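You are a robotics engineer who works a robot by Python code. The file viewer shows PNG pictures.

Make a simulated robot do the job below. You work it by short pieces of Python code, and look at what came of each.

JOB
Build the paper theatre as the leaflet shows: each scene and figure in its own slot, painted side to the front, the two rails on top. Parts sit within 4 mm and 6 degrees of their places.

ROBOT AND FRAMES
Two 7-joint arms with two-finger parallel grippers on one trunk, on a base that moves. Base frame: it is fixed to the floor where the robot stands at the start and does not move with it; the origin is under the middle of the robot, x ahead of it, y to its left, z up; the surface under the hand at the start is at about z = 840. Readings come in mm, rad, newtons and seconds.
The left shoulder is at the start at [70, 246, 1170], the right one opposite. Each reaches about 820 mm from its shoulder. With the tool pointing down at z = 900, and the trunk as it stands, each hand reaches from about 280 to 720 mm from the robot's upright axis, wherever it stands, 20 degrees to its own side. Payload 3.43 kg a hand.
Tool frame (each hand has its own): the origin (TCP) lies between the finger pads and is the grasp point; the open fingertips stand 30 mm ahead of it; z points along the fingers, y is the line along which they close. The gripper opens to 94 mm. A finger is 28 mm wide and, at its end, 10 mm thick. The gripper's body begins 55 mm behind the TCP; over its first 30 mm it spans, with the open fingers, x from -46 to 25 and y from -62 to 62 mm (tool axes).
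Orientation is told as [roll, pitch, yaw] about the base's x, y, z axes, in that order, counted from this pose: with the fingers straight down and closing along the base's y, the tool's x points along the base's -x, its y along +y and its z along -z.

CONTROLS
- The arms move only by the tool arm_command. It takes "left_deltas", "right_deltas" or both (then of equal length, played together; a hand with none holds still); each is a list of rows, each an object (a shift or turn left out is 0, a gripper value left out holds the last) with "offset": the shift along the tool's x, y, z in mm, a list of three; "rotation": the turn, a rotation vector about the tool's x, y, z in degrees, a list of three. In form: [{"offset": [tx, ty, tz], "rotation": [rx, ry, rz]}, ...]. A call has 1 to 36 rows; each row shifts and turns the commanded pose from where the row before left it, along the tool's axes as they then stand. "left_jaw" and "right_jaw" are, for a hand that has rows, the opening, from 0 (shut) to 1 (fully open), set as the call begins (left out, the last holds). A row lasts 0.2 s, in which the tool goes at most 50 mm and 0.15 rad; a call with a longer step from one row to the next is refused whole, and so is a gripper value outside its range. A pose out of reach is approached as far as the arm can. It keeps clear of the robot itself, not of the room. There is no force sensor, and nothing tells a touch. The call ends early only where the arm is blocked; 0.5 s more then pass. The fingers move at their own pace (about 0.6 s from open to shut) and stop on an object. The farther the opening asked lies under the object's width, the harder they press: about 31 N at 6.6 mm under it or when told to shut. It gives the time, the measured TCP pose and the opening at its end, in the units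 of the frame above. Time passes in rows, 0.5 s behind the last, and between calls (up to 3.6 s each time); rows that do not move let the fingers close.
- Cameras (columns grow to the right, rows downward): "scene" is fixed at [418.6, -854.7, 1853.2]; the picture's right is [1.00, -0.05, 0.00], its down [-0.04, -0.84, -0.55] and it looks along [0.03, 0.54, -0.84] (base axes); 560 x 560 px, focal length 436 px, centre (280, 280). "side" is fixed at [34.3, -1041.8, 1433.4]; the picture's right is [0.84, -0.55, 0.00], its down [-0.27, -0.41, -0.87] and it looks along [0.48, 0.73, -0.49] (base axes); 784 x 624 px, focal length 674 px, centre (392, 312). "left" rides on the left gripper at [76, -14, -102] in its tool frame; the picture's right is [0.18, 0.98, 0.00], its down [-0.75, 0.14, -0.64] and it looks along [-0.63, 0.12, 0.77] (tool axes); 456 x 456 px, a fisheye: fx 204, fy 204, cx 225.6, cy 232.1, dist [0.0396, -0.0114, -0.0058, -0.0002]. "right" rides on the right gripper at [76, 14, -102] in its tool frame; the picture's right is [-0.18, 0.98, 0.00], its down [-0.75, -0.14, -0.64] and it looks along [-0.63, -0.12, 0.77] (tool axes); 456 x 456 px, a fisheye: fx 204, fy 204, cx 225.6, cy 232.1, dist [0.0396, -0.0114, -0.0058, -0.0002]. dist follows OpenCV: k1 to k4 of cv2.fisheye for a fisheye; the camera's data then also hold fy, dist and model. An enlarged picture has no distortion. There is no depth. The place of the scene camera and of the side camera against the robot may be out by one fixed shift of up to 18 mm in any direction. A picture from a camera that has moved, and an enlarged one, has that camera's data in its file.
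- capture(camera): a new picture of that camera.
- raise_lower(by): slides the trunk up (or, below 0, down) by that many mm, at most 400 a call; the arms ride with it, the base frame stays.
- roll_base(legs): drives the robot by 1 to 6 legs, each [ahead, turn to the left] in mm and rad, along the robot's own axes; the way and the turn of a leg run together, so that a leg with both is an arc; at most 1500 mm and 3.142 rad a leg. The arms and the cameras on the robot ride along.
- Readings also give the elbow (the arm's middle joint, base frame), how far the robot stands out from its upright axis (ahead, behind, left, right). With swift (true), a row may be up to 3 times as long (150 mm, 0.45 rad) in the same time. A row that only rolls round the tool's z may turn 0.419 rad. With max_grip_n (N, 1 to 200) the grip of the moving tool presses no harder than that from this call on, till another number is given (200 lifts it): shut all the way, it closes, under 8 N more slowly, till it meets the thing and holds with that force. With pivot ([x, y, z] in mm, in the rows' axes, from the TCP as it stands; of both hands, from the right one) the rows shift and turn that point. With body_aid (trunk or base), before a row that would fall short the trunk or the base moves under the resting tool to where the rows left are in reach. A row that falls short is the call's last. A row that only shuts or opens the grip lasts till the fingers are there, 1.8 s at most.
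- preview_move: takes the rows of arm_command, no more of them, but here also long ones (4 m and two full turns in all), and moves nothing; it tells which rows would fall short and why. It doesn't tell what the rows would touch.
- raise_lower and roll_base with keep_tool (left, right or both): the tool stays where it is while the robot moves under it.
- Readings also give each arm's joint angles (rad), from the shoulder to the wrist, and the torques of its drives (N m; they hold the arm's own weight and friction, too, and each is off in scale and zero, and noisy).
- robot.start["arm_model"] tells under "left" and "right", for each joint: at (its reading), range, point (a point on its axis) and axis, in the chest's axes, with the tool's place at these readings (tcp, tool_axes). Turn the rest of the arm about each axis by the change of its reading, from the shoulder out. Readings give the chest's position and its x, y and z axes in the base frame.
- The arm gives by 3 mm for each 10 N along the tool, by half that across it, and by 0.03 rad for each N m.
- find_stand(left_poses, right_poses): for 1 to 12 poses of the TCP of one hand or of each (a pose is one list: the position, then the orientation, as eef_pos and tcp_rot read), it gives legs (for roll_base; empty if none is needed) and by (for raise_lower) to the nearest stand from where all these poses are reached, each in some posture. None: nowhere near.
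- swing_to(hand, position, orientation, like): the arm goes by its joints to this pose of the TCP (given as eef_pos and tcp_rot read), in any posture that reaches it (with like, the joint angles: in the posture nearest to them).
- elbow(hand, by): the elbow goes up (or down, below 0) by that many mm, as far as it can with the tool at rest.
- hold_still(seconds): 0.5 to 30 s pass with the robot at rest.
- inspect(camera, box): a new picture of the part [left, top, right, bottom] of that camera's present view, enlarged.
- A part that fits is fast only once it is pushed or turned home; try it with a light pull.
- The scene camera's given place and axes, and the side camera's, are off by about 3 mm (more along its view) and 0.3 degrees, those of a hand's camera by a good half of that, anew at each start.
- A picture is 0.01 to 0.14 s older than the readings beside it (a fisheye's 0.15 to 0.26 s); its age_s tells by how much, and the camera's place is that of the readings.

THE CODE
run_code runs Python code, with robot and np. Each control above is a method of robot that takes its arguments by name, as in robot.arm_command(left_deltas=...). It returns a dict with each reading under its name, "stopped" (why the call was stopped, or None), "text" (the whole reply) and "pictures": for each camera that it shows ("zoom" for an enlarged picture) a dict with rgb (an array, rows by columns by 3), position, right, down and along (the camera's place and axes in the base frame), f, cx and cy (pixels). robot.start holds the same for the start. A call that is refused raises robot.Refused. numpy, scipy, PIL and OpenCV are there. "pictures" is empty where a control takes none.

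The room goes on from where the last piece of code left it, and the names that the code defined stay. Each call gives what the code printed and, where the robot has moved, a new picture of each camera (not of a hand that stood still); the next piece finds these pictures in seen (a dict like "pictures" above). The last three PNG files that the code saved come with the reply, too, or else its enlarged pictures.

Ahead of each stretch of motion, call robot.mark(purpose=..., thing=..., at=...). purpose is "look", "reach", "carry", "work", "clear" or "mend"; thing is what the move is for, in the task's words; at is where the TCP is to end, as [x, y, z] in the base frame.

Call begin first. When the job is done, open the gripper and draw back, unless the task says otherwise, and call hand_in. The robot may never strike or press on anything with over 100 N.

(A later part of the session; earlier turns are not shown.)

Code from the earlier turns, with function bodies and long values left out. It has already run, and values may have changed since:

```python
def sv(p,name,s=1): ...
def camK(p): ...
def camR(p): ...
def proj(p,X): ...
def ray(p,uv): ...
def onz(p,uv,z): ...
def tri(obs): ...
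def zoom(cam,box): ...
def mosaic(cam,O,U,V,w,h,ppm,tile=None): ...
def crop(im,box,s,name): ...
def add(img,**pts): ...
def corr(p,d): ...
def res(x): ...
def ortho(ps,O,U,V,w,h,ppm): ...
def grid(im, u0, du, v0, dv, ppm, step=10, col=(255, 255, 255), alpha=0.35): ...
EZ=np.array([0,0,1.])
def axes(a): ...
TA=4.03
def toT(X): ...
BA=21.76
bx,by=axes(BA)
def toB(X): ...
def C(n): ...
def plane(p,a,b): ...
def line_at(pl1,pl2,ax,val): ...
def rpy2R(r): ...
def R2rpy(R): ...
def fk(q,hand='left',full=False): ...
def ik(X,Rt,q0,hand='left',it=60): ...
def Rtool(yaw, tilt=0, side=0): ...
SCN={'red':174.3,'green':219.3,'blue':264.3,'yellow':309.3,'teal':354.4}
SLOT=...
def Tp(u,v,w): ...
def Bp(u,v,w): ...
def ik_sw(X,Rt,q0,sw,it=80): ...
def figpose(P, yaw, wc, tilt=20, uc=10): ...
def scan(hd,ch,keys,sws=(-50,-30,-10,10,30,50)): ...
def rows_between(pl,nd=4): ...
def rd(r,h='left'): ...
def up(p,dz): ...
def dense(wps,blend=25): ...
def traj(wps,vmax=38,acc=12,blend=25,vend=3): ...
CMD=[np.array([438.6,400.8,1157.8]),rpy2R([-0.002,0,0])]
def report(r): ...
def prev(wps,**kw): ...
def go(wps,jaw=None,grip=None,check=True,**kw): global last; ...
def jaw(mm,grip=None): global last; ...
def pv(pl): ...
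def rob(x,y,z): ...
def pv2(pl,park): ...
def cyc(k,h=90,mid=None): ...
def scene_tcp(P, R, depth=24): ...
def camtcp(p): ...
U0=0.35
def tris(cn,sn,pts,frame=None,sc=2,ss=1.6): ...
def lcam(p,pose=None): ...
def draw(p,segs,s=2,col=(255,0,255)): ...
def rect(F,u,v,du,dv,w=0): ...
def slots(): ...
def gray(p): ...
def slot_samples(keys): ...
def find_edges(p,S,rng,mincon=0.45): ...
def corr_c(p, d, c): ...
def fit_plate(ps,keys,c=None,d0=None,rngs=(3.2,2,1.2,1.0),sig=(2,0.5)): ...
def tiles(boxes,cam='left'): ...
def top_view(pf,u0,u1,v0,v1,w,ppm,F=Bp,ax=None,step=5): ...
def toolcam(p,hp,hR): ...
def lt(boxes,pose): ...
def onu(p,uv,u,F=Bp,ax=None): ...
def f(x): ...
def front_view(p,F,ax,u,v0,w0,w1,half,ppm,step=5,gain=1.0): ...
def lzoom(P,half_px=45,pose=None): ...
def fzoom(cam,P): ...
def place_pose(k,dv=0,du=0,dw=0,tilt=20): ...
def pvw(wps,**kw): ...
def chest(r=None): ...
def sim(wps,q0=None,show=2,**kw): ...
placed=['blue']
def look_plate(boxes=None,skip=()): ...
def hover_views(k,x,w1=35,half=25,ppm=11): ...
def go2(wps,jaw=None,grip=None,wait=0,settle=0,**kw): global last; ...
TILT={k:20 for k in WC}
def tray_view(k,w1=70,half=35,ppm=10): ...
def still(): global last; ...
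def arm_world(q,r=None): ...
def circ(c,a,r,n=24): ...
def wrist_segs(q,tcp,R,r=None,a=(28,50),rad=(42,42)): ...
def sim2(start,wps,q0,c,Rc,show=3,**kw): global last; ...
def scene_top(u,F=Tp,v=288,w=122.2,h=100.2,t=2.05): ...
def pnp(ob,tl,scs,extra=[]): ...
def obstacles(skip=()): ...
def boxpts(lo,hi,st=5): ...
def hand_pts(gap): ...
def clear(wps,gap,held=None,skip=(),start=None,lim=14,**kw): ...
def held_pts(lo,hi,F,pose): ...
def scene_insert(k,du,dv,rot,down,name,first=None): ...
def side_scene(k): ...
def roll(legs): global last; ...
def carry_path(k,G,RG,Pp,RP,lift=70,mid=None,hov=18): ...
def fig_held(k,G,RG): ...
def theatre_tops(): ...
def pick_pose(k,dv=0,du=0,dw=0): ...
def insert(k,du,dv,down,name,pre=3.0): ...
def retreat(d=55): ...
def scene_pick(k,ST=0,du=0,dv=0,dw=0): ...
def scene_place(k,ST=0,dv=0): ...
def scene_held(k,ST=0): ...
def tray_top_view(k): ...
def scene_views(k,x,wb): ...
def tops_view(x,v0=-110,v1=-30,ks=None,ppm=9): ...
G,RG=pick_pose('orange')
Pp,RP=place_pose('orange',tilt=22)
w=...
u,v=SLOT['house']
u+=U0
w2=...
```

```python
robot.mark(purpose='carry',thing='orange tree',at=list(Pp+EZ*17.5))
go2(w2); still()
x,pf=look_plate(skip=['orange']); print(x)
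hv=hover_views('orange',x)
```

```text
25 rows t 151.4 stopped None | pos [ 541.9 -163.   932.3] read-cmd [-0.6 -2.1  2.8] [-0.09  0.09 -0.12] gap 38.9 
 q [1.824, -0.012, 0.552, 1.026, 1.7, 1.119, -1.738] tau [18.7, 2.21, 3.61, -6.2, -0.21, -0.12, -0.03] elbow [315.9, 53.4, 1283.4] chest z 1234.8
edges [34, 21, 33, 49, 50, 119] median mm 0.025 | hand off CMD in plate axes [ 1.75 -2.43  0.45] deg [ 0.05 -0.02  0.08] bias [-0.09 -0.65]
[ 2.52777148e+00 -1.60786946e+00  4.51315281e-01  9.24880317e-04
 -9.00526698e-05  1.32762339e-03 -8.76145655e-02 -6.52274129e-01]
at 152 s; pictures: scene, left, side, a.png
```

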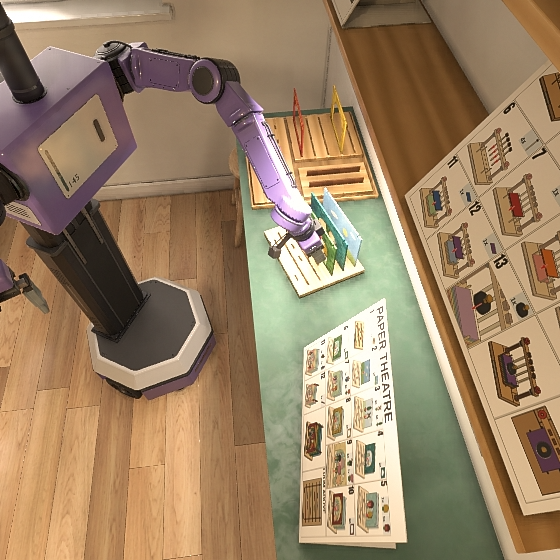

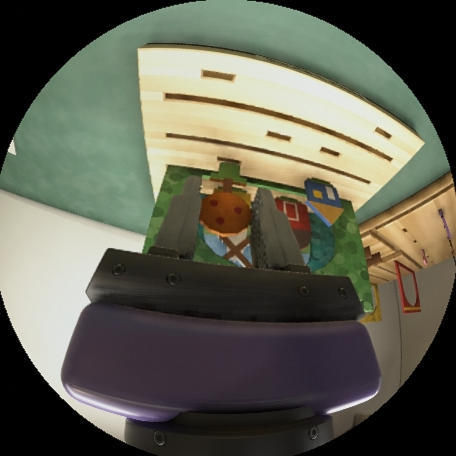

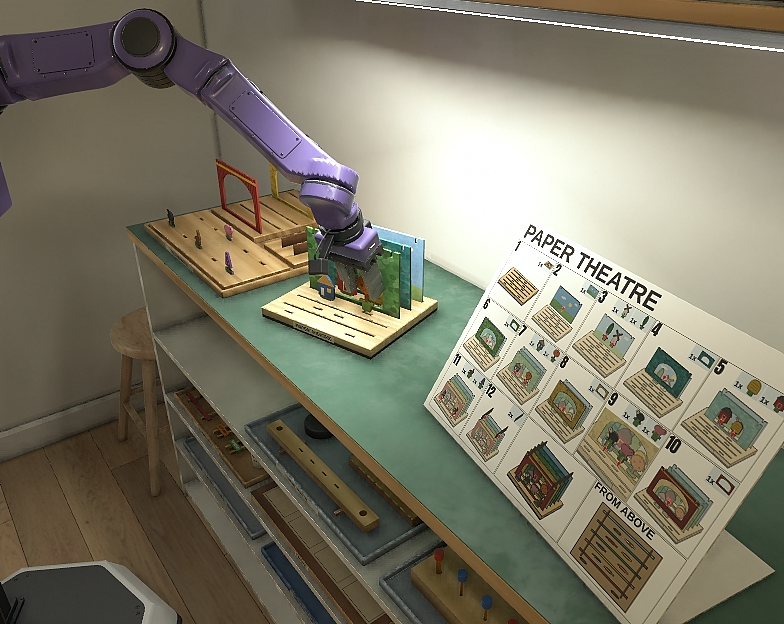

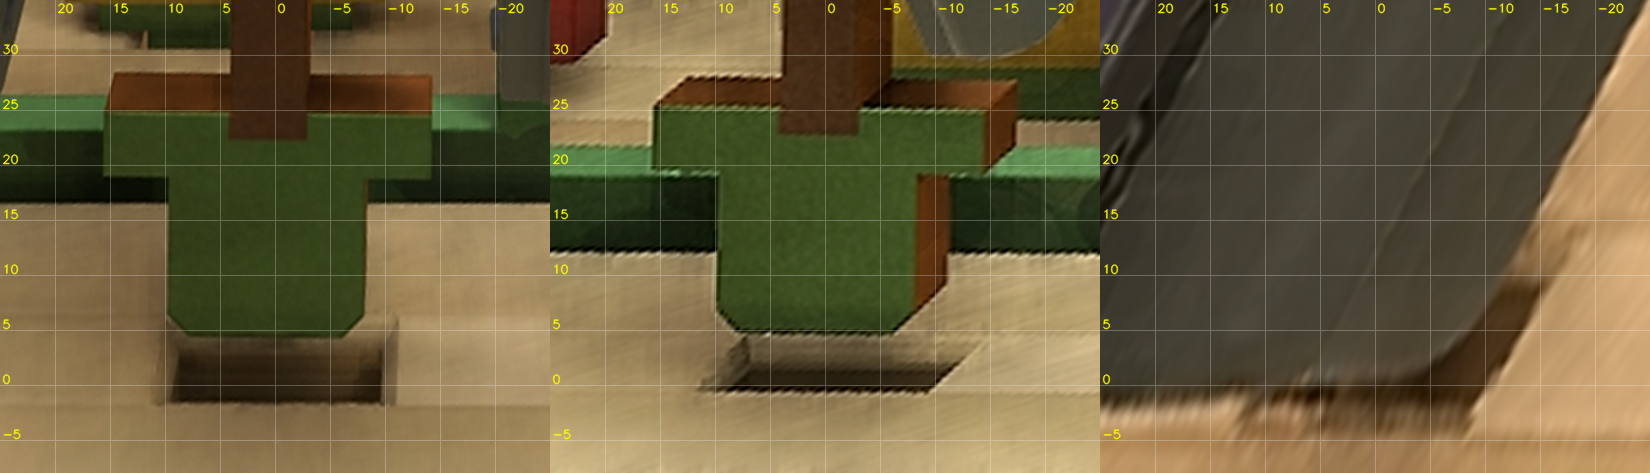

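```python
insert('orange',-0.55,-0.8,17.5,'orange tree')
placed.append('orange')
```

```text
5 rows t 153.4 stopped None | pos [ 541.1 -163.4  915.8] read-cmd [-1.2 -1.6  3.8] [-0.09  0.09 -0.01] gap 38.9 
 q [1.78, -0.021, 0.548, 0.997, 1.691, 1.101, -1.726] tau [18.33, 1.19, 3.81, -6.59, -0.11, -0.01, -0.13] elbow [320.1, 44.9, 1271.2] chest z 1234.8
at 153 s; pictures: scene, left, side, a.png
```

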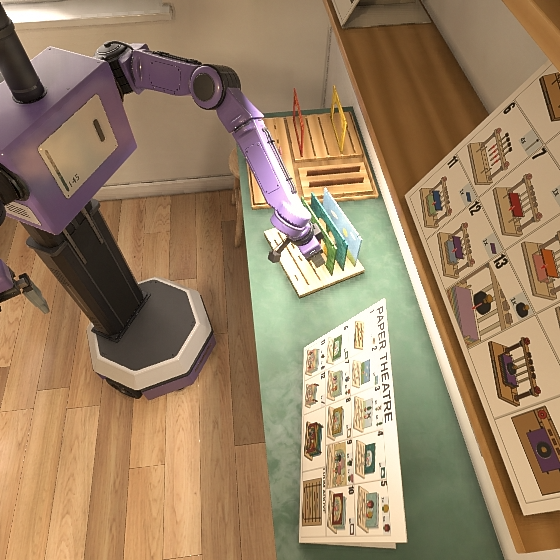

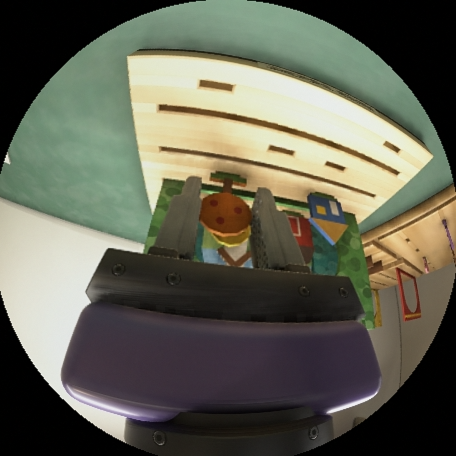

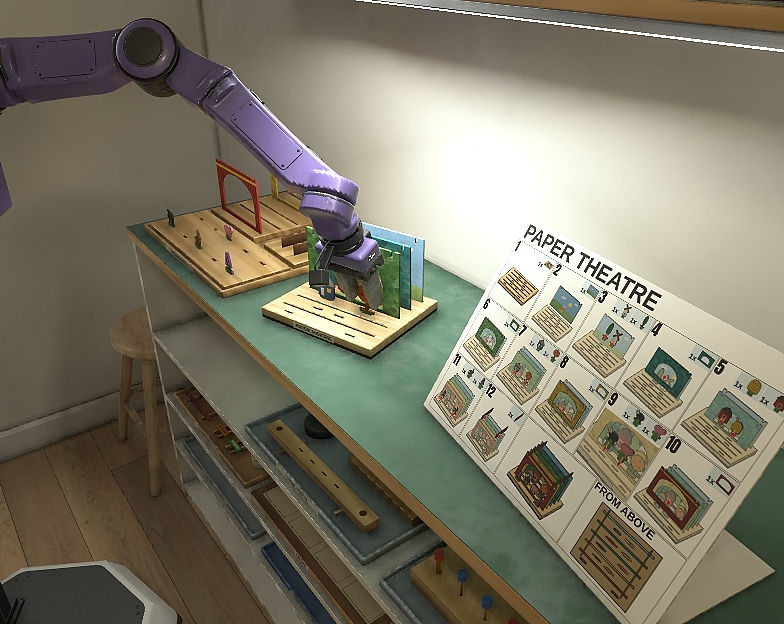

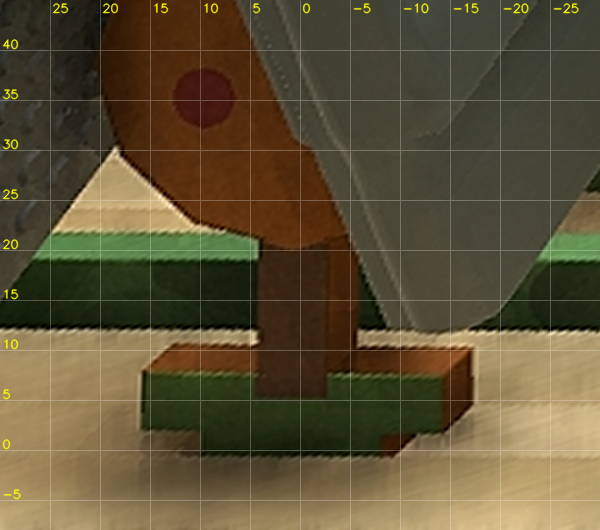

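```python
c,Rc=chest(); hd=Rc[:,0].copy(); hd[2]=0
def pvs(pl,d):
    return pv([(X-hd*d,R) for X,R in pl])[:110]
Gy,Ry=scene_pick('yellow'); Py,RPy=scene_place('yellow')
mid0=[(Bp(-68,0,110),Rtool(25,22)),(Tp(120,60,205),Rtool(TA+60,5))]
for d in (0,30,50,70,90,110):
    print(d, pvs([(Bp(-68,0,110)+hd*d,Rtool(25,22)),(Tp(120,60,205),Rtool(TA+60,5)),(Gy+EZ*50,Ry),(Gy,Ry)],d))
```

```text
0 left hand would fall short: row 3, 4 (row 3: the arm is stretched; short by 7.0 mm and 0.017 rad; no clear pos
30 every row is in reach
50 every row is in reach
70 every row is in reach
90 every row is in reach
110 every row is in reach
at 153 s; pictures: scene, side
```

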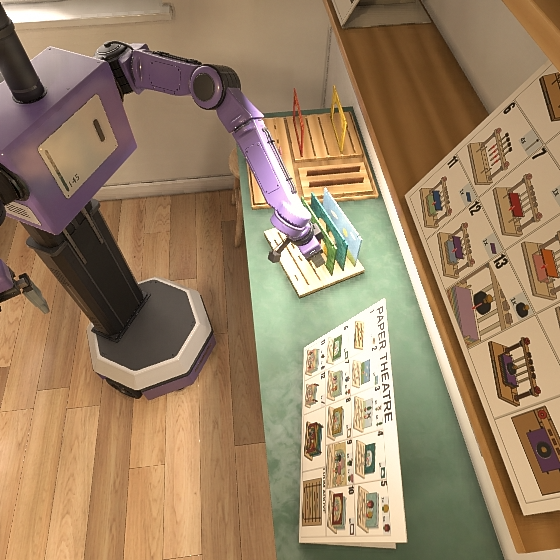

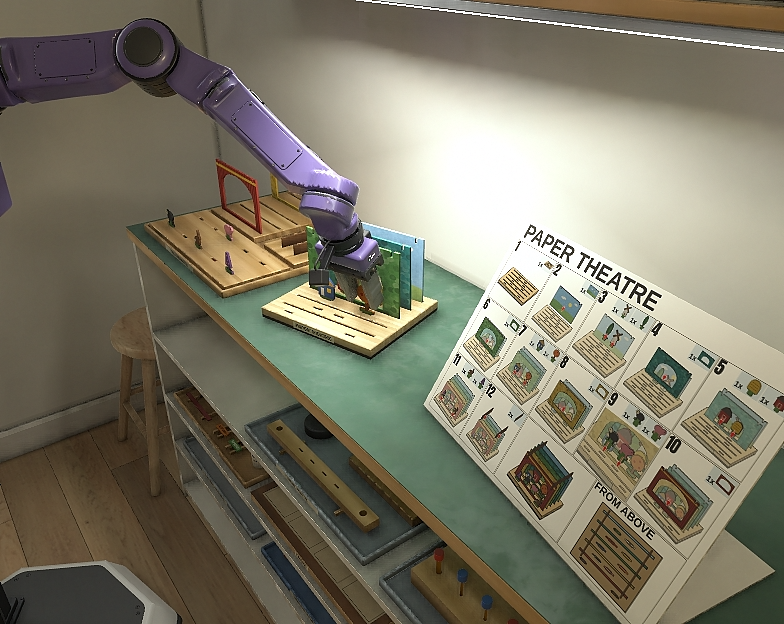

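```python
for k in ('sheep','pig','rabbit','purple'): TILT[k]=23
def chain(k):
    G,RG=pick_pose(k); Pp,RP=place_pose(k,tilt=TILT[k])
    return [(G-RG[:,2]*72,RG),(G,RG),(G+EZ*60,RG),(Tp(60,40,125),Rtool(10,28)),(Pp+EZ*62-bx*25,RP),(Pp,RP),(Pp-RP[:,2]*50,RP)]
for d in (0,35,50):
    print('d',d)
    for k in ('sheep','pig','rabbit','purple'):
        t=pv([(Bp(-68,0,110),Rtool(22,24))]+[(X-hd*d,R) for X,R in chain(k)]); print('  ',k,t[:200])
    for v,vb in ((100,85),(50,-85)):
        t=pv([(Bp(-68,0,180),Rtool(22,10))]+[(X-hd*d,R) for X,R in [(Tp(265,v,90),Rtool(TA)),(Tp(265,v,39),Rtool(TA)),(Tp(265,v,190),Rtool(TA)),(Bp(8,vb,185),Rtool(BA)),(Bp(8,vb,154),Rtool(BA))]]); print('  rail',v,t[:200])
```

```text
d 0
   sheep every row is in reach
   pig every row is in reach
   rabbit every row is in reach
   purple every row is in reach
  rail 100 left hand would fall short: row 2, 3, 4 (row 2: joint 7 at its end (1 is at the shoulder); short by 9.0 mm and 0.017 rad; another posture of the arm reaches the last pose; with body_aid the robot look
  rail 50 left hand would fall short: row 4, 5, 6 (row 4: joint 7 at its end (1 is at the shoulder); short by 58.0 mm and 0.0 rad; no clear posture reaches the last pose from here; it does with the base 100.0 m
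d 35
   sheep every row is in reach
   pig every row is in reach
   rabbit left hand would fall short: row 2, 3, 5 (row 2: joint 4 at its end (1 is at the shoulder); short by 126.0 mm and 0.087 rad; another posture of the arm reaches the last pose; with body_aid the robot lo
   purple left hand would fall short: row 2 (row 2: joint 4 at its end (1 is at the shoulder); short by 35.0 mm and 0.035 rad; another posture of the arm reaches the last pose; with body_aid the robot looks for
  rail 100 left hand would fall short: row 4 (row 4: joint 7 at its end (1 is at the shoulder); short by 23.0 mm and 0.0 rad; another posture of the arm reaches the last pose; with body_aid the robot looks for a
  rail 50 every row is in reach
d 50
   sheep left hand would fall short: row 2, 5, 6 (row 2: joint 4 at its end (1 is at the shoulder); short by 244.0 mm and 0.122 rad; another posture of the arm reaches the last pose; with body_aid the robot lo
   pig every row is in reach
   rabbit left hand would fall short: row 2, 3, 4, 5, 6 (row 2: joint 4 at its end (1 is at the shoulder); short by 152.0 mm and 0.087 rad; another posture of the arm reaches the last pose; with body_aid the ro
   purple left hand would fall short: row 2, 3, 4 (row 2: joint 4 at its end (1 is at the shoulder); short by 53.0 mm and 0.052 rad; another posture of the arm reaches the last pose; with body_aid the robot loo
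  rail 100 every row is in reach
  rail 50 every row is in reach
at 153 s; pictures: scene, side
```

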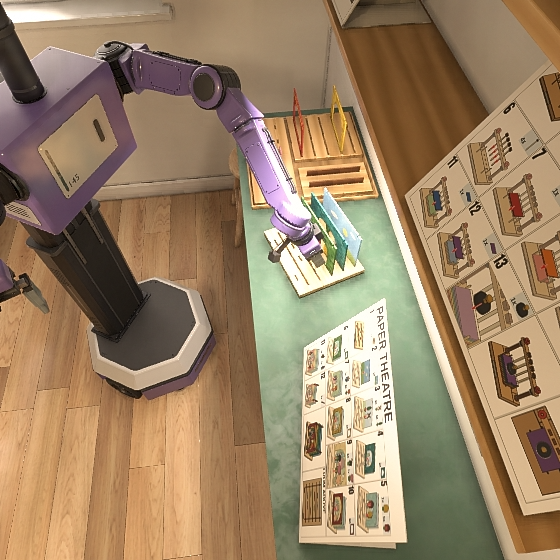

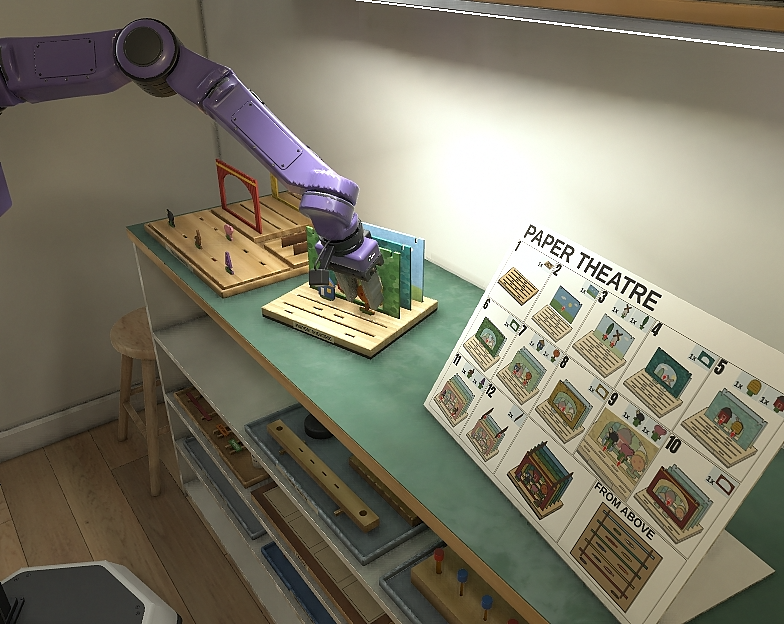

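```python
w=[retreat(52),(Bp(-68,0,150),Rtool(42,16),50),(Tp(140,110,200),Rtool(TA+72,4),70),(Gy+EZ*46-hd*60,Ry)]
print(pvw(w)); clear(w,50,skip=('orange',)); sim(w,show=3)
```

```text
(23, 'every row is in reach')
rows 23
   ('finger', 'green') 1:8 2:12
1 [ 1.8  -0.02  0.55  1.01  1.69  1.11 -1.72] elbow(chest) [357. 225.  41.]
4 [ 1.96  0.01  0.58  1.18  1.72  1.19 -1.65] elbow(chest) [347. 232.  87.]
7 [ 2.13  0.15  0.58  1.41  1.8   1.26 -1.44] elbow(chest) [328. 274. 132.]
10 [ 2.31  0.45  0.45  1.66  1.79  1.2  -1.35] elbow(chest) [284. 359. 161.]
13 [ 2.53  0.71  0.25  1.77  1.77  1.22 -1.39] elbow(chest) [223. 429. 167.]
16 [ 2.71  0.9   0.01  1.69  1.76  1.3  -1.53] elbow(chest) [171. 473. 151.]
19 [ 2.63  1.02 -0.04  1.37  1.81  1.36 -1.75] elbow(chest) [169. 493. 118.]
22 [ 2.31  1.05  0.11  0.92  1.95  1.46 -2.01] elbow(chest) [199. 495.  78.]
23 [ 2.25  1.04  0.13  0.86  1.97  1.48 -2.04] elbow(chest) [204. 494.  72.]
at 153 s; pictures: scene, side
```

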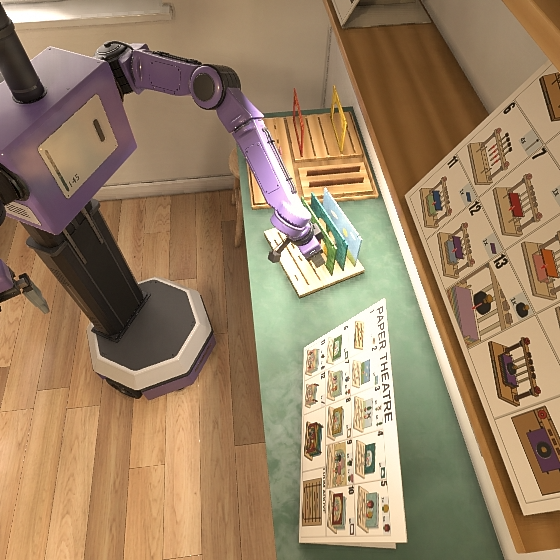

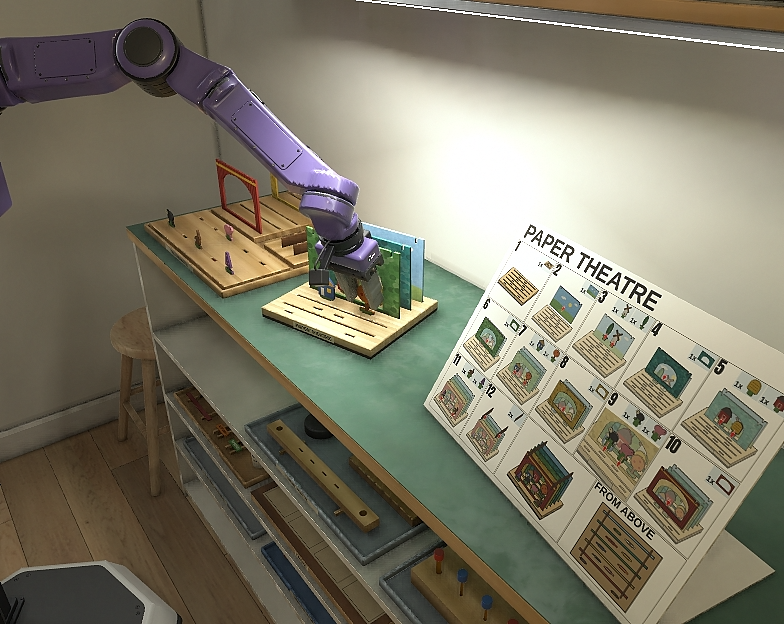

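```python
robot.mark(purpose='reach',thing='yellow scene',at=list(Gy+EZ*46))
go2(w,jaw=50,wait=2)
roll([[60,0]])
print(toT(CMD[0]), toT(Gy))
sv(tray_top_view('yellow'),'a.png')
u,v=SLOT['orange']; u+=U0
sv(front_view(fzoom('side',Bp(u-2,v,25)),Bp,(bx,by),u-2,v,-8,60,35,9),'b.png')
```

```text
25 rows t 159.3 stopped None | pos [ 618.4  412.9 1034.1] read-cmd [-1.7 -1.7  4.1] [-0.07  0.22 -0.18] gap 49.9 
 q [2.276, 1.04, 0.117, 0.873, 1.965, 1.484, -2.039] tau [12.18, -10.42, 4.4, -6.21, 0.11, -0.1, -0.04] elbow [300.9, 355.9, 1308.8] chest z 1234.3
chest [-102.1    7.  1234.3] -> [ -49.9  -19.3 1234.4] turn 0.03
t 161.6 stopped None | pos [ 671.4  385.6 1033.1] read-cmd [-0.6 -3.1  3.1] [-0.07  0.17 -0.21] gap 49.9 
 q [2.278, 1.04, 0.117, 0.874, 1.963, 1.482, -2.035] tau [12.08, -10.12, 4.63, -5.98, 0.15, -0.08, -0.05] elbow [349.7, 333.3, 1307.7] chest z 1234.4
[307.31122127 290.61452019 172.        ] [309.  289.7 126. ]
at 162 s; pictures: scene, right, left, side, a.png, b.png
```

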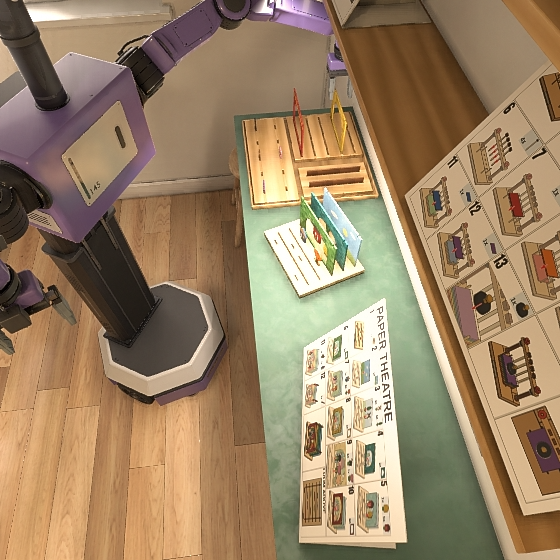

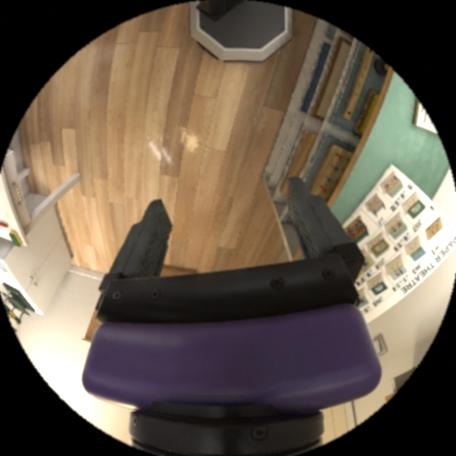

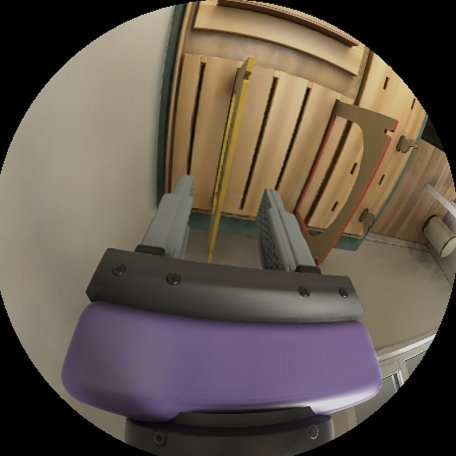

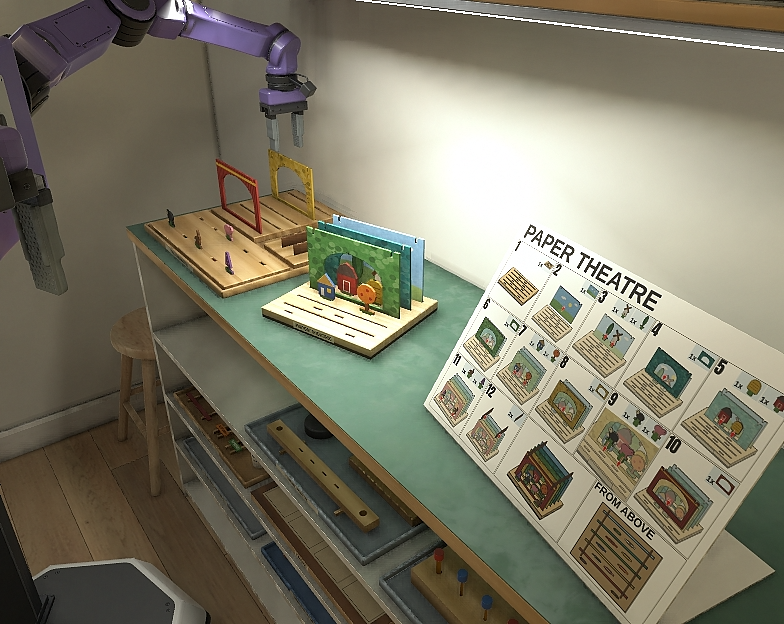

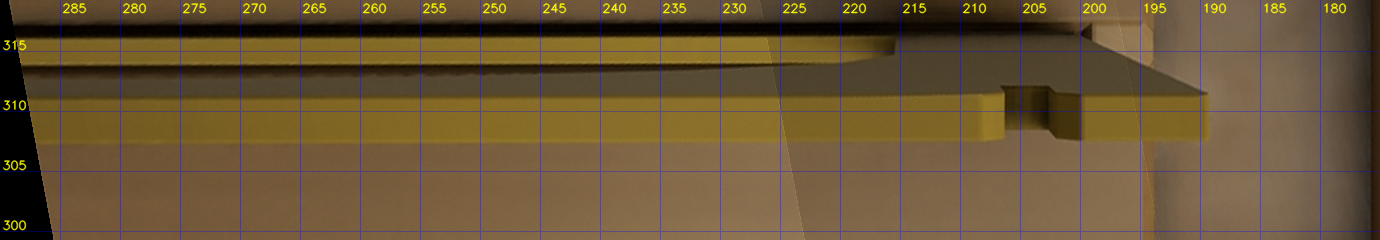

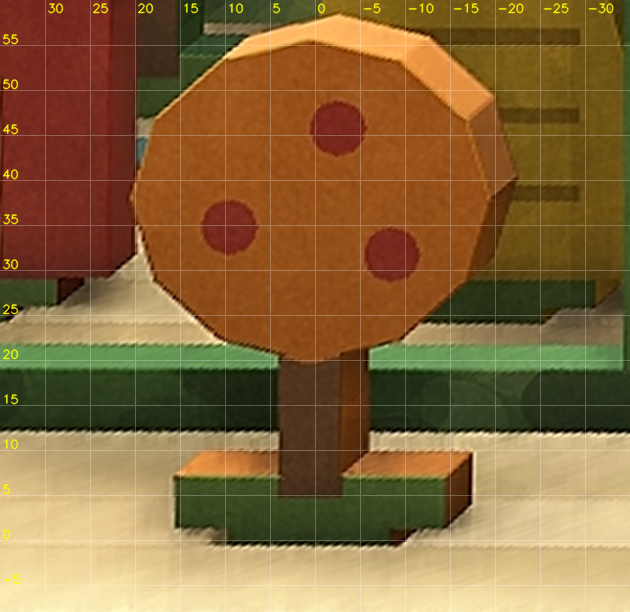

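```python
Gy,Ry=scene_pick('yellow',du=0.2,dv=-0.4)
robot.mark(purpose='reach',thing='yellow scene',at=list(Gy))
go2([(Gy+EZ*25,Ry,10,18),(Gy,Ry,0,14)],jaw=24); jaw(0,grip=30)
Py,RPy=scene_place('yellow')
us=SLOT['yellow'][0]
w2=[(Gy+EZ*18,Ry,0,10),(Gy+EZ*49,Ry,22),(Tp(SCN['yellow']-8,62,180),Rtool(TA+90),45),(Tp(125,45,211),Rtool(TA+97),50),(Bp(us-22,125,203),Rtool(BA+90),45),(Py+EZ*66-bx*8,RPy,30),(Py+EZ*20,RPy,0,16)]
print(pvw(w2)); clear(w2,4,held=scene_held('yellow'),skip=('yellow',),lim=20); sim(w2,show=4)
```

```text
4 rows t 162.9 stopped None | pos [673.3 384.3 986.6] read-cmd [-0.7 -3.2  2.6] [ 0.22  0.07 -0.18] gap 25.7 
 q [2.107, 1.051, 0.209, 0.838, 2.021, 1.388, -2.014] tau [11.97, -7.58, 4.02, -6.59, 0.13, 0.06, -0.08] elbow [362.7, 328.8, 1286.2] chest z 1234.2
t 163.5 stopped None | pos [673.1 384.5 986.8] read-cmd [-0.9 -3.   2.8] [ 0.18 -0.1  -0.18] gap 3.2 
 q [2.108, 1.051, 0.208, 0.84, 2.019, 1.386, -2.012] tau [11.41, -8.39, 4.33, -6.36, 0.21, -0.01, -0.06] elbow [361.6, 331.3, 1287.6] chest z 1234.2
(28, 'every row is in reach')
rows 28
   ('held', 'tray') 1:0 2:0 3:5 4:20
   ('held', 'rail1') 7:16 8:16 9:17 10:17 11:19
   ('held', 'rail2') 9:17 10:17 11:19
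   ('held', 'green') 18:4 19:3
   ('held', 'house') 19:15 20:12 26:19 27:16 28:15
   ('held', 'orange') 26:19 27:16 28:15
   ('held', 'plate') 27:14 28:5
1 [ 2.12  1.05  0.2   0.83  2.02  1.4  -2.03] elbow(chest) [212. 495.  53.]
5 [ 2.28  1.02  0.14  0.91  1.95  1.47 -1.98] elbow(chest) [206. 492.  78.]
9 [ 2.27  0.85  0.22  1.12  1.98  1.38 -1.64] elbow(chest) [238. 460. 104.]
13 [ 2.44  0.8   0.2   1.45  1.94  1.29 -1.31] elbow(chest) [225. 450. 138.]
17 [ 2.84  0.81  0.04  2.    1.85  1.2  -0.84] elbow(chest) [158. 455. 183.]
21 [ 2.58  0.56  0.39  1.99  1.97  1.11 -0.35] elbow(chest) [227. 391. 197.]
25 [ 2.27  0.32  0.57  1.57  2.06  1.18 -0.41] elbow(chest) [300. 323. 161.]
28 [ 2.17  0.3   0.56  1.52  2.05  1.12 -0.39] elbow(chest) [316. 318. 139.]
at 164 s; pictures: scene, left, side
```

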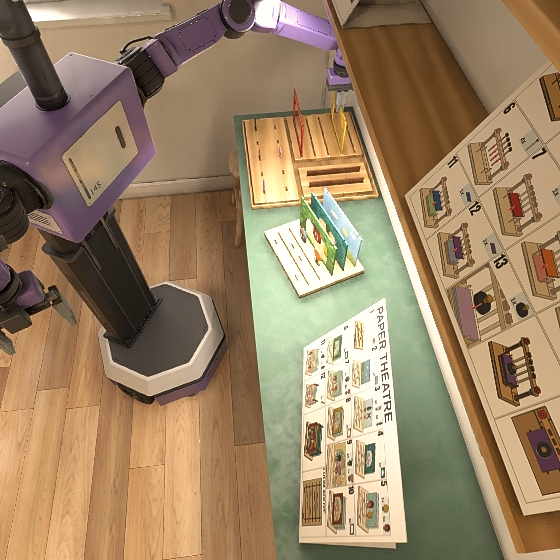

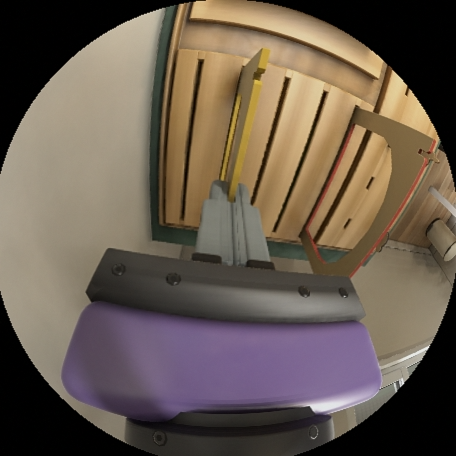

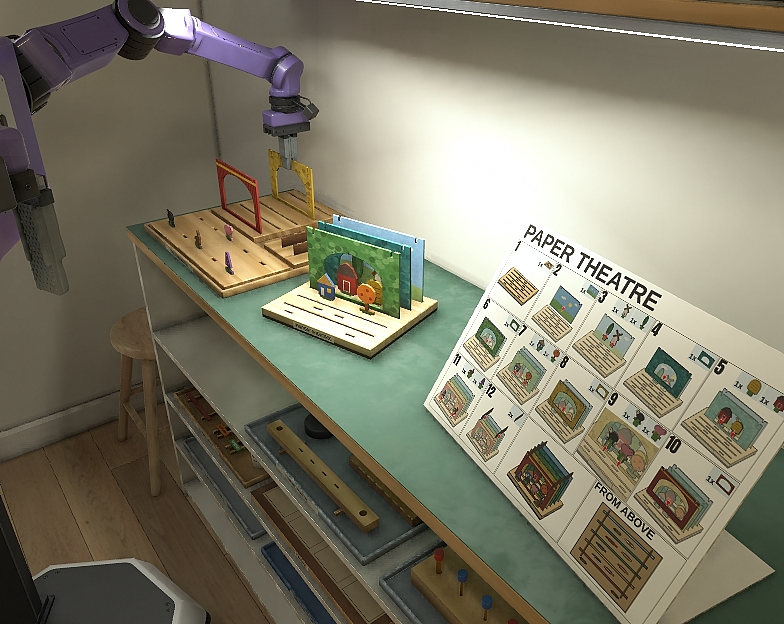

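```python
print(toB(Tp(125,45,211)),toB(Tp(80,50,211)))
w2=[(Gy+EZ*18,Ry,0,10),(Gy+EZ*52,Ry,22),(Tp(SCN['yellow']-8,58,184),Rtool(TA+90),45),(Tp(90,55,208),Rtool(TA+94),50),(Bp(us-25,150,205),Rtool(BA+87),45),(Py+EZ*70-bx*12,RPy,30),(Py+EZ*20,RPy,0,16)]
print(pvw(w2)); clear(w2,4,held=scene_held('yellow'),skip=('yellow',),lim=24); sim(w2,show=4)
```

```text
[ 51.11023183 241.62007964 209.76978948] [  9.77029382 260.08652286 209.76978948]
(29, 'every row is in reach')
rows 29
   ('held', 'tray') 1:0 2:0 3:6 4:21
   ('held', 'rail1') 7:19 8:19 9:20 10:21 11:22 12:24
   ('held', 'rail2') 8:23 9:20 10:21 11:22 12:24
   ('held', 'purple') 20:22 21:20
   ('held', 'orange') 27:20 28:17 29:15
   ('held', 'house') 27:20 28:17 29:15
   ('held', 'plate') 28:14 29:5
   ('finger', 'green') 29:23
1 [ 2.12  1.05  0.2   0.83  2.02  1.4  -2.03] elbow(chest) [212. 495.  53.]
5 [ 2.29  1.02  0.13  0.91  1.95  1.48 -1.98] elbow(chest) [205. 491.  80.]
9 [ 2.28  0.85  0.23  1.12  1.97  1.39 -1.64] elbow(chest) [238. 459. 106.]
13 [ 2.44  0.8   0.2   1.45  1.93  1.29 -1.33] elbow(chest) [224. 451. 139.]
17 [ 2.95  0.84 -0.07  2.08  1.81  1.19 -0.92] elbow(chest) [134. 464. 182.]
21 [ 2.68  0.65  0.31  2.1   1.91  1.12 -0.41] elbow(chest) [200. 414. 199.]
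25 [ 2.32  0.35  0.57  1.63  2.04  1.19 -0.4 ] elbow(chest) [290. 331. 170.]
29 [ 2.17  0.31  0.56  1.52  2.04  1.12 -0.39] elbow(chest) [316. 319. 138.]
at 164 s; pictures: scene, side
```

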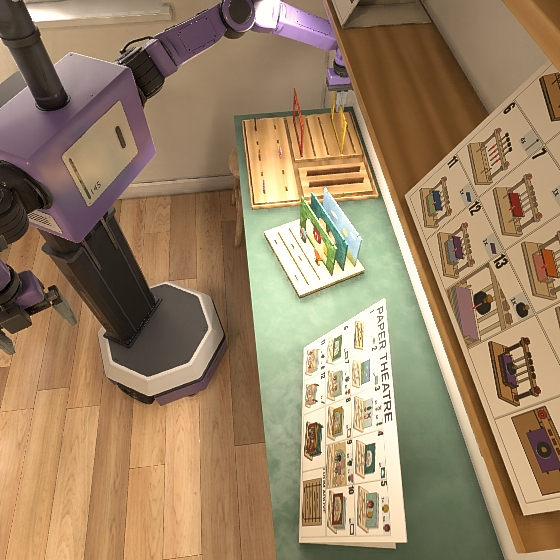

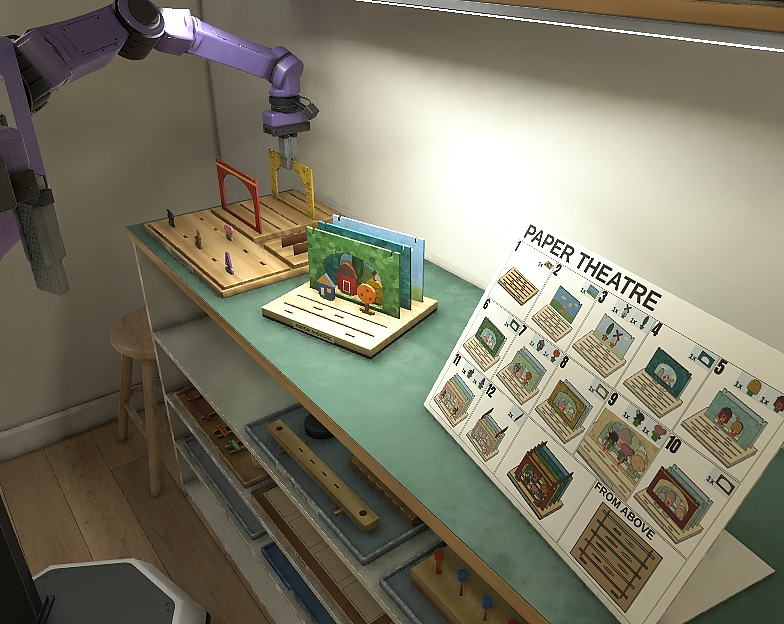

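```python
robot.mark(purpose='carry',thing='yellow scene',at=list(Py+EZ*20))
go2(w2); still()
x,pf=look_plate(skip=['yellow'])
hi=scene_views('yellow',x,6)
```

```text
29 rows t 169.9 stopped None | pos [ 519.  -122.9 1011. ] read-cmd [-2.8 -2.2  4.4] [-0.12  0.14  0.14] gap 3.2 
 q [2.211, 0.26, 0.51, 1.525, 2.138, 1.086, -0.415] tau [15.89, 0.29, 4.85, -6.04, 0.13, -0.04, -0.11] elbow [366.9, 116.7, 1383.8] chest z 1234.4
edges [71, 46] median mm 0.02 | hand off CMD in plate axes [-0.89 -1.71  1.15] deg [ 0.16 -0.06  0.12] bias [-0.04 -0.59]
at 170 s; pictures: scene, left, side, a.png, b.png
```

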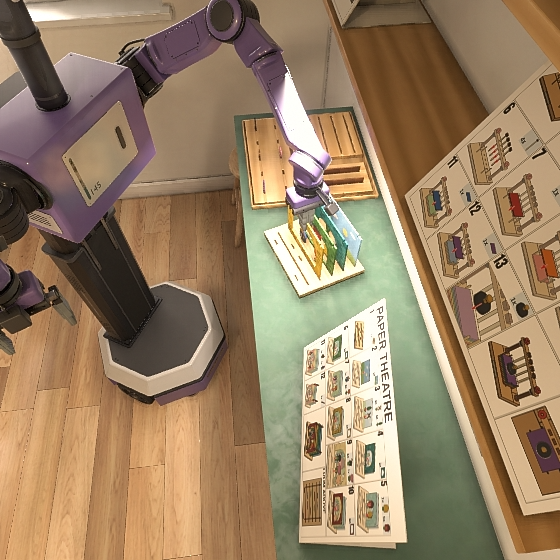

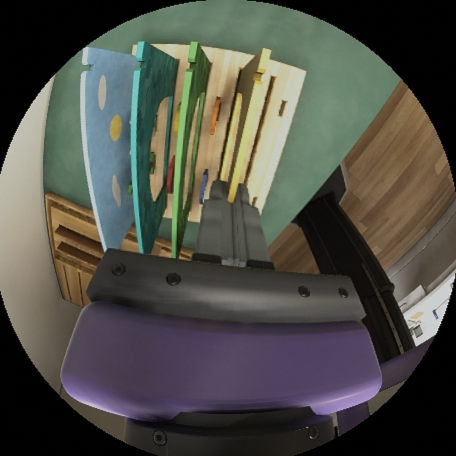

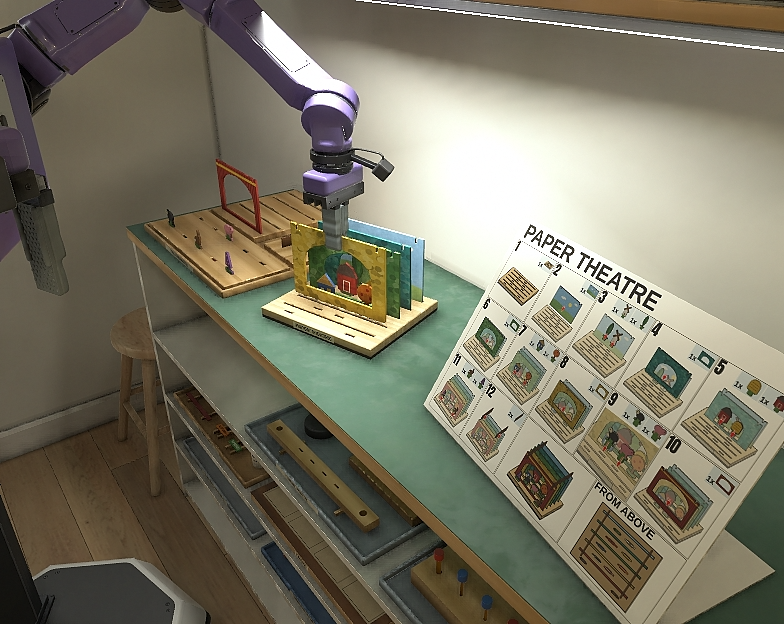

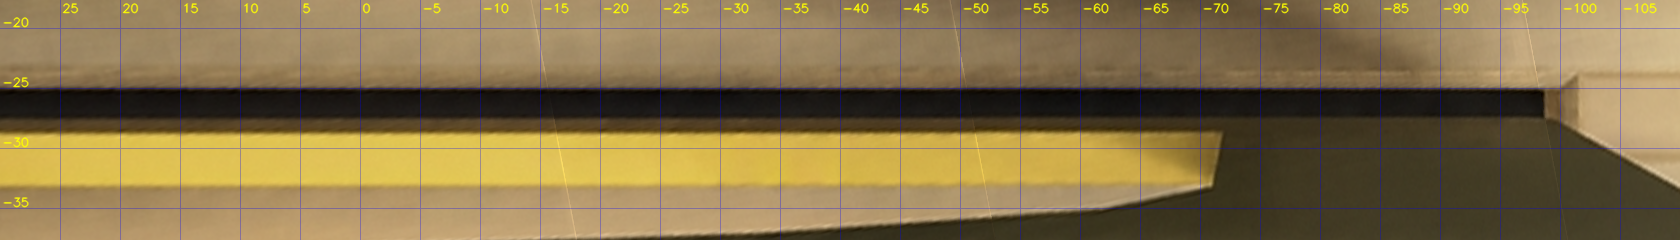

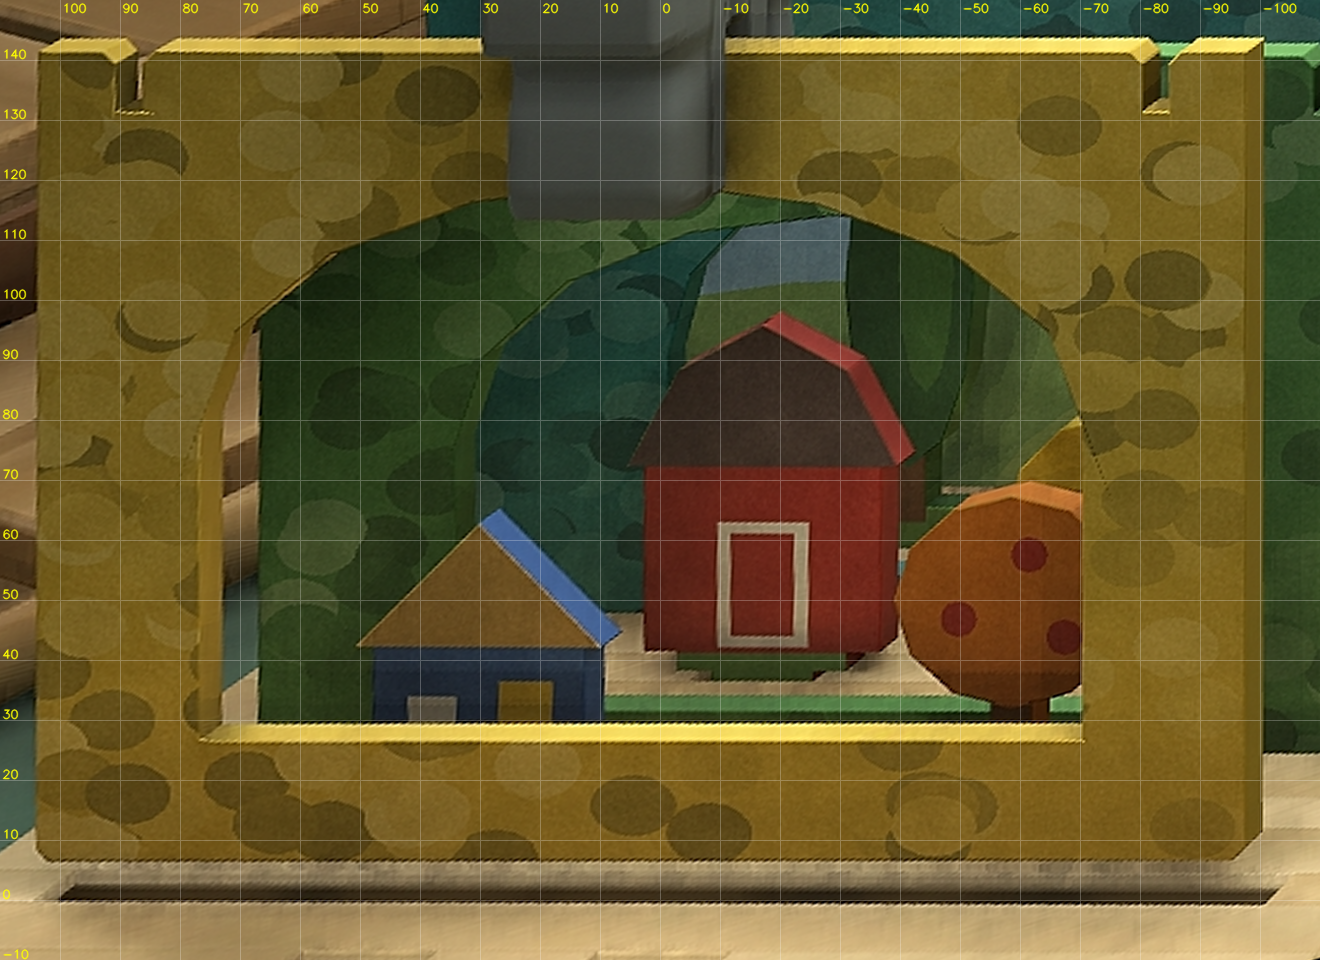

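```python
scene_insert('yellow',1.75,-1.0,(0,0,0),20.5,'yellow scene',first=13)
```

```text
6 rows t 172.0 stopped None | pos [ 521.3 -122.7  997. ] read-cmd [-2.5 -1.8  3.4] [-0.12  0.14  0.14] gap 3.2 
 q [2.178, 0.257, 0.508, 1.508, 2.131, 1.066, -0.41] tau [16.12, 1.4, 4.7, -5.65, 0.09, -0.11, -0.08] elbow [368.9, 113.2, 1371.6] chest z 1234.4
at 172 s; pictures: scene, left, side, b.png
```

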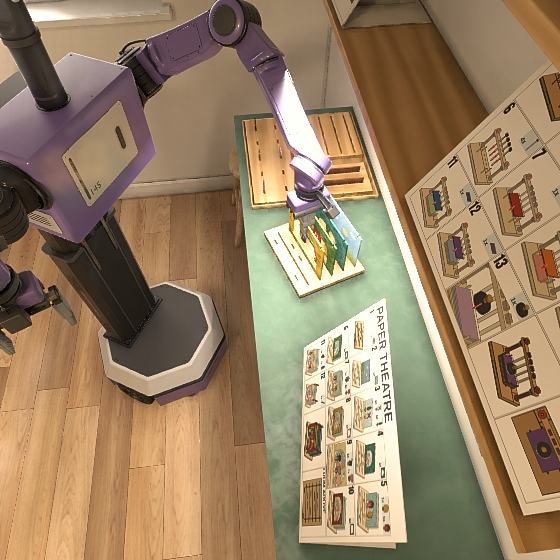

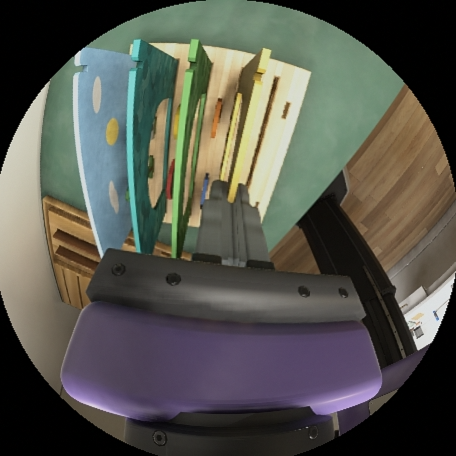

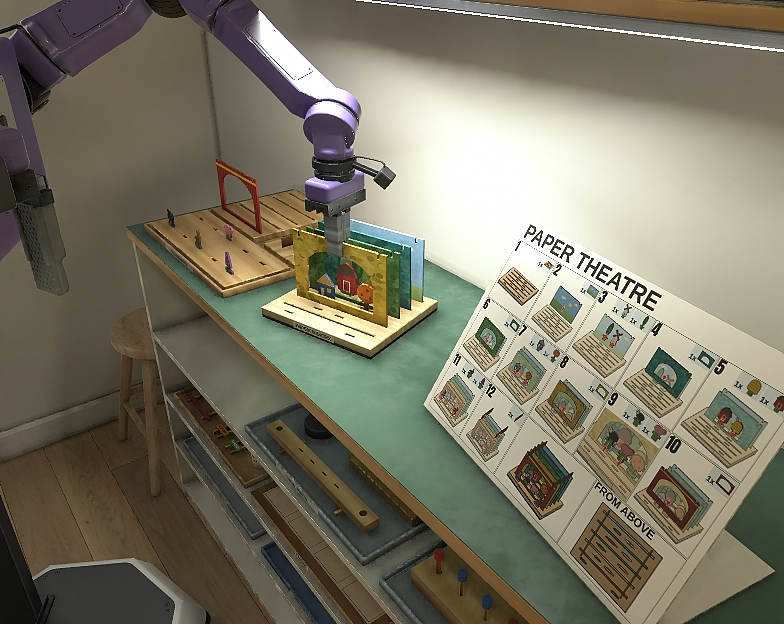

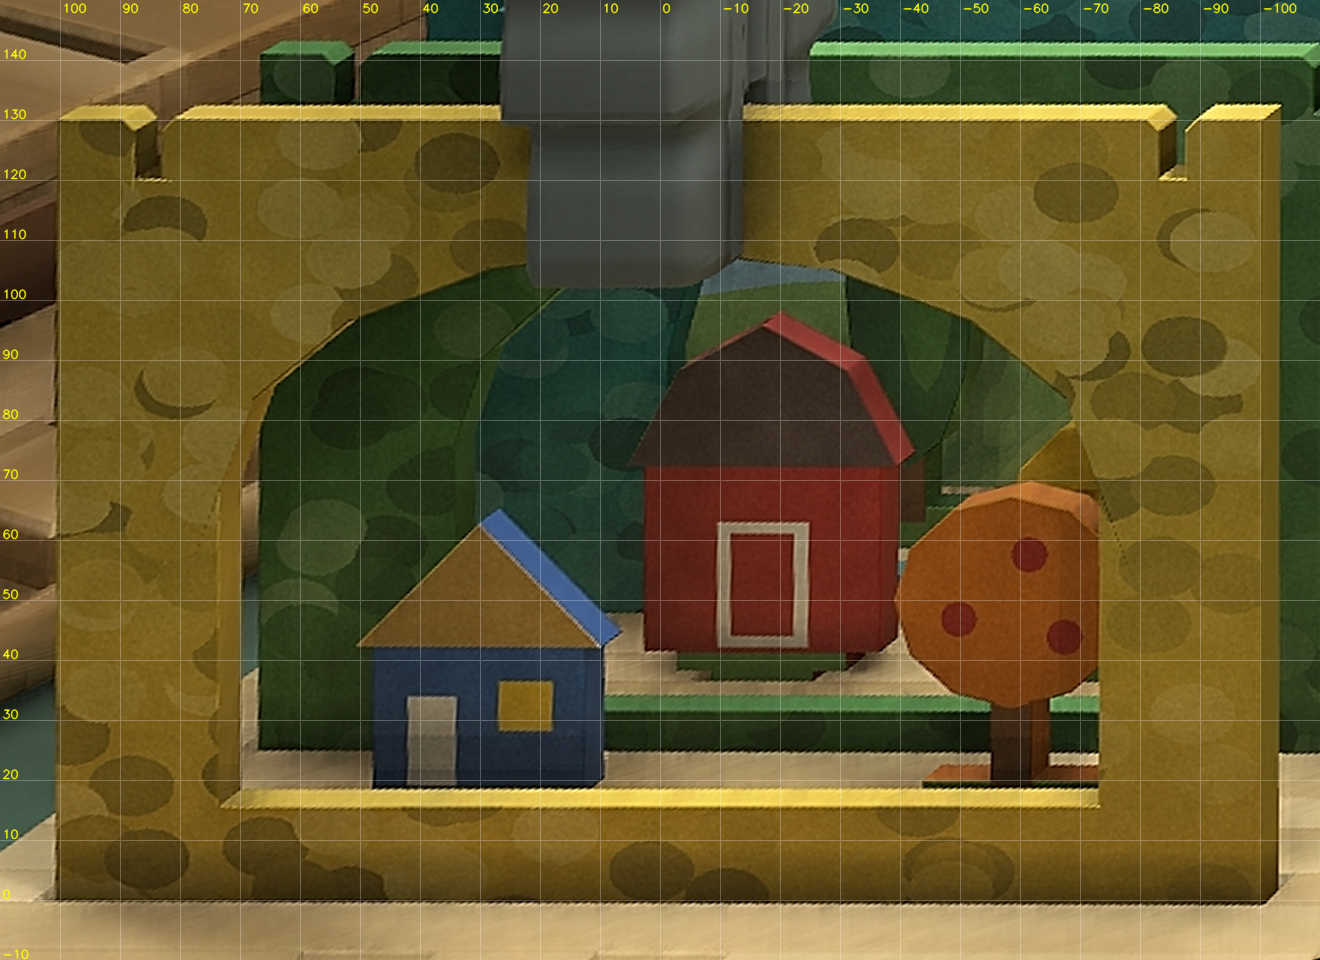

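```python
X=CMD[0].copy();R=CMD[1].copy()
robot.mark(purpose='carry',thing='yellow scene',at=list(X-EZ*8.5))
go2([(X-EZ*8.5,R,0,4)])
robot.mark(purpose='clear',thing='yellow scene',at=list(X-EZ*8.5))
jaw(9); still(); placed.append('yellow')
x,pf=look_plate()
sv(tops_view(x),'a.png'); side_scene('yellow')
```

```text
3 rows t 172.9 stopped None | pos [ 520.7 -122.   989.2] read-cmd [-3.1 -1.1  4.1] [-0.06  0.16  0.14] gap 3.2 
 q [2.157, 0.253, 0.508, 1.501, 2.128, 1.054, -0.401] tau [15.6, 0.47, 5.01, -5.8, 0.19, -0.08, -0.13] elbow [373.3, 111.2, 1367.8] chest z 1234.4
t 173.6 stopped None | pos [ 523.1 -122.   989. ] read-cmd [-0.7 -1.1  3.9] [ 0.02  0.26 -0.03] gap 8.3 
 q [2.157, 0.255, 0.506, 1.503, 2.126, 1.054, -0.401] tau [16.22, 1.05, 5.18, -5.8, 0.17, -0.09, -0.07] elbow [373.3, 111.2, 1367.8] chest z 1234.4
edges [69, 26] median mm 0.019 | hand off CMD in plate axes [-0.19 -1.1   0.81] deg [0.12 0.15 0.23] bias [-0.05 -0.61]
at 174 s; pictures: scene, left, side, a.png, b.png
```

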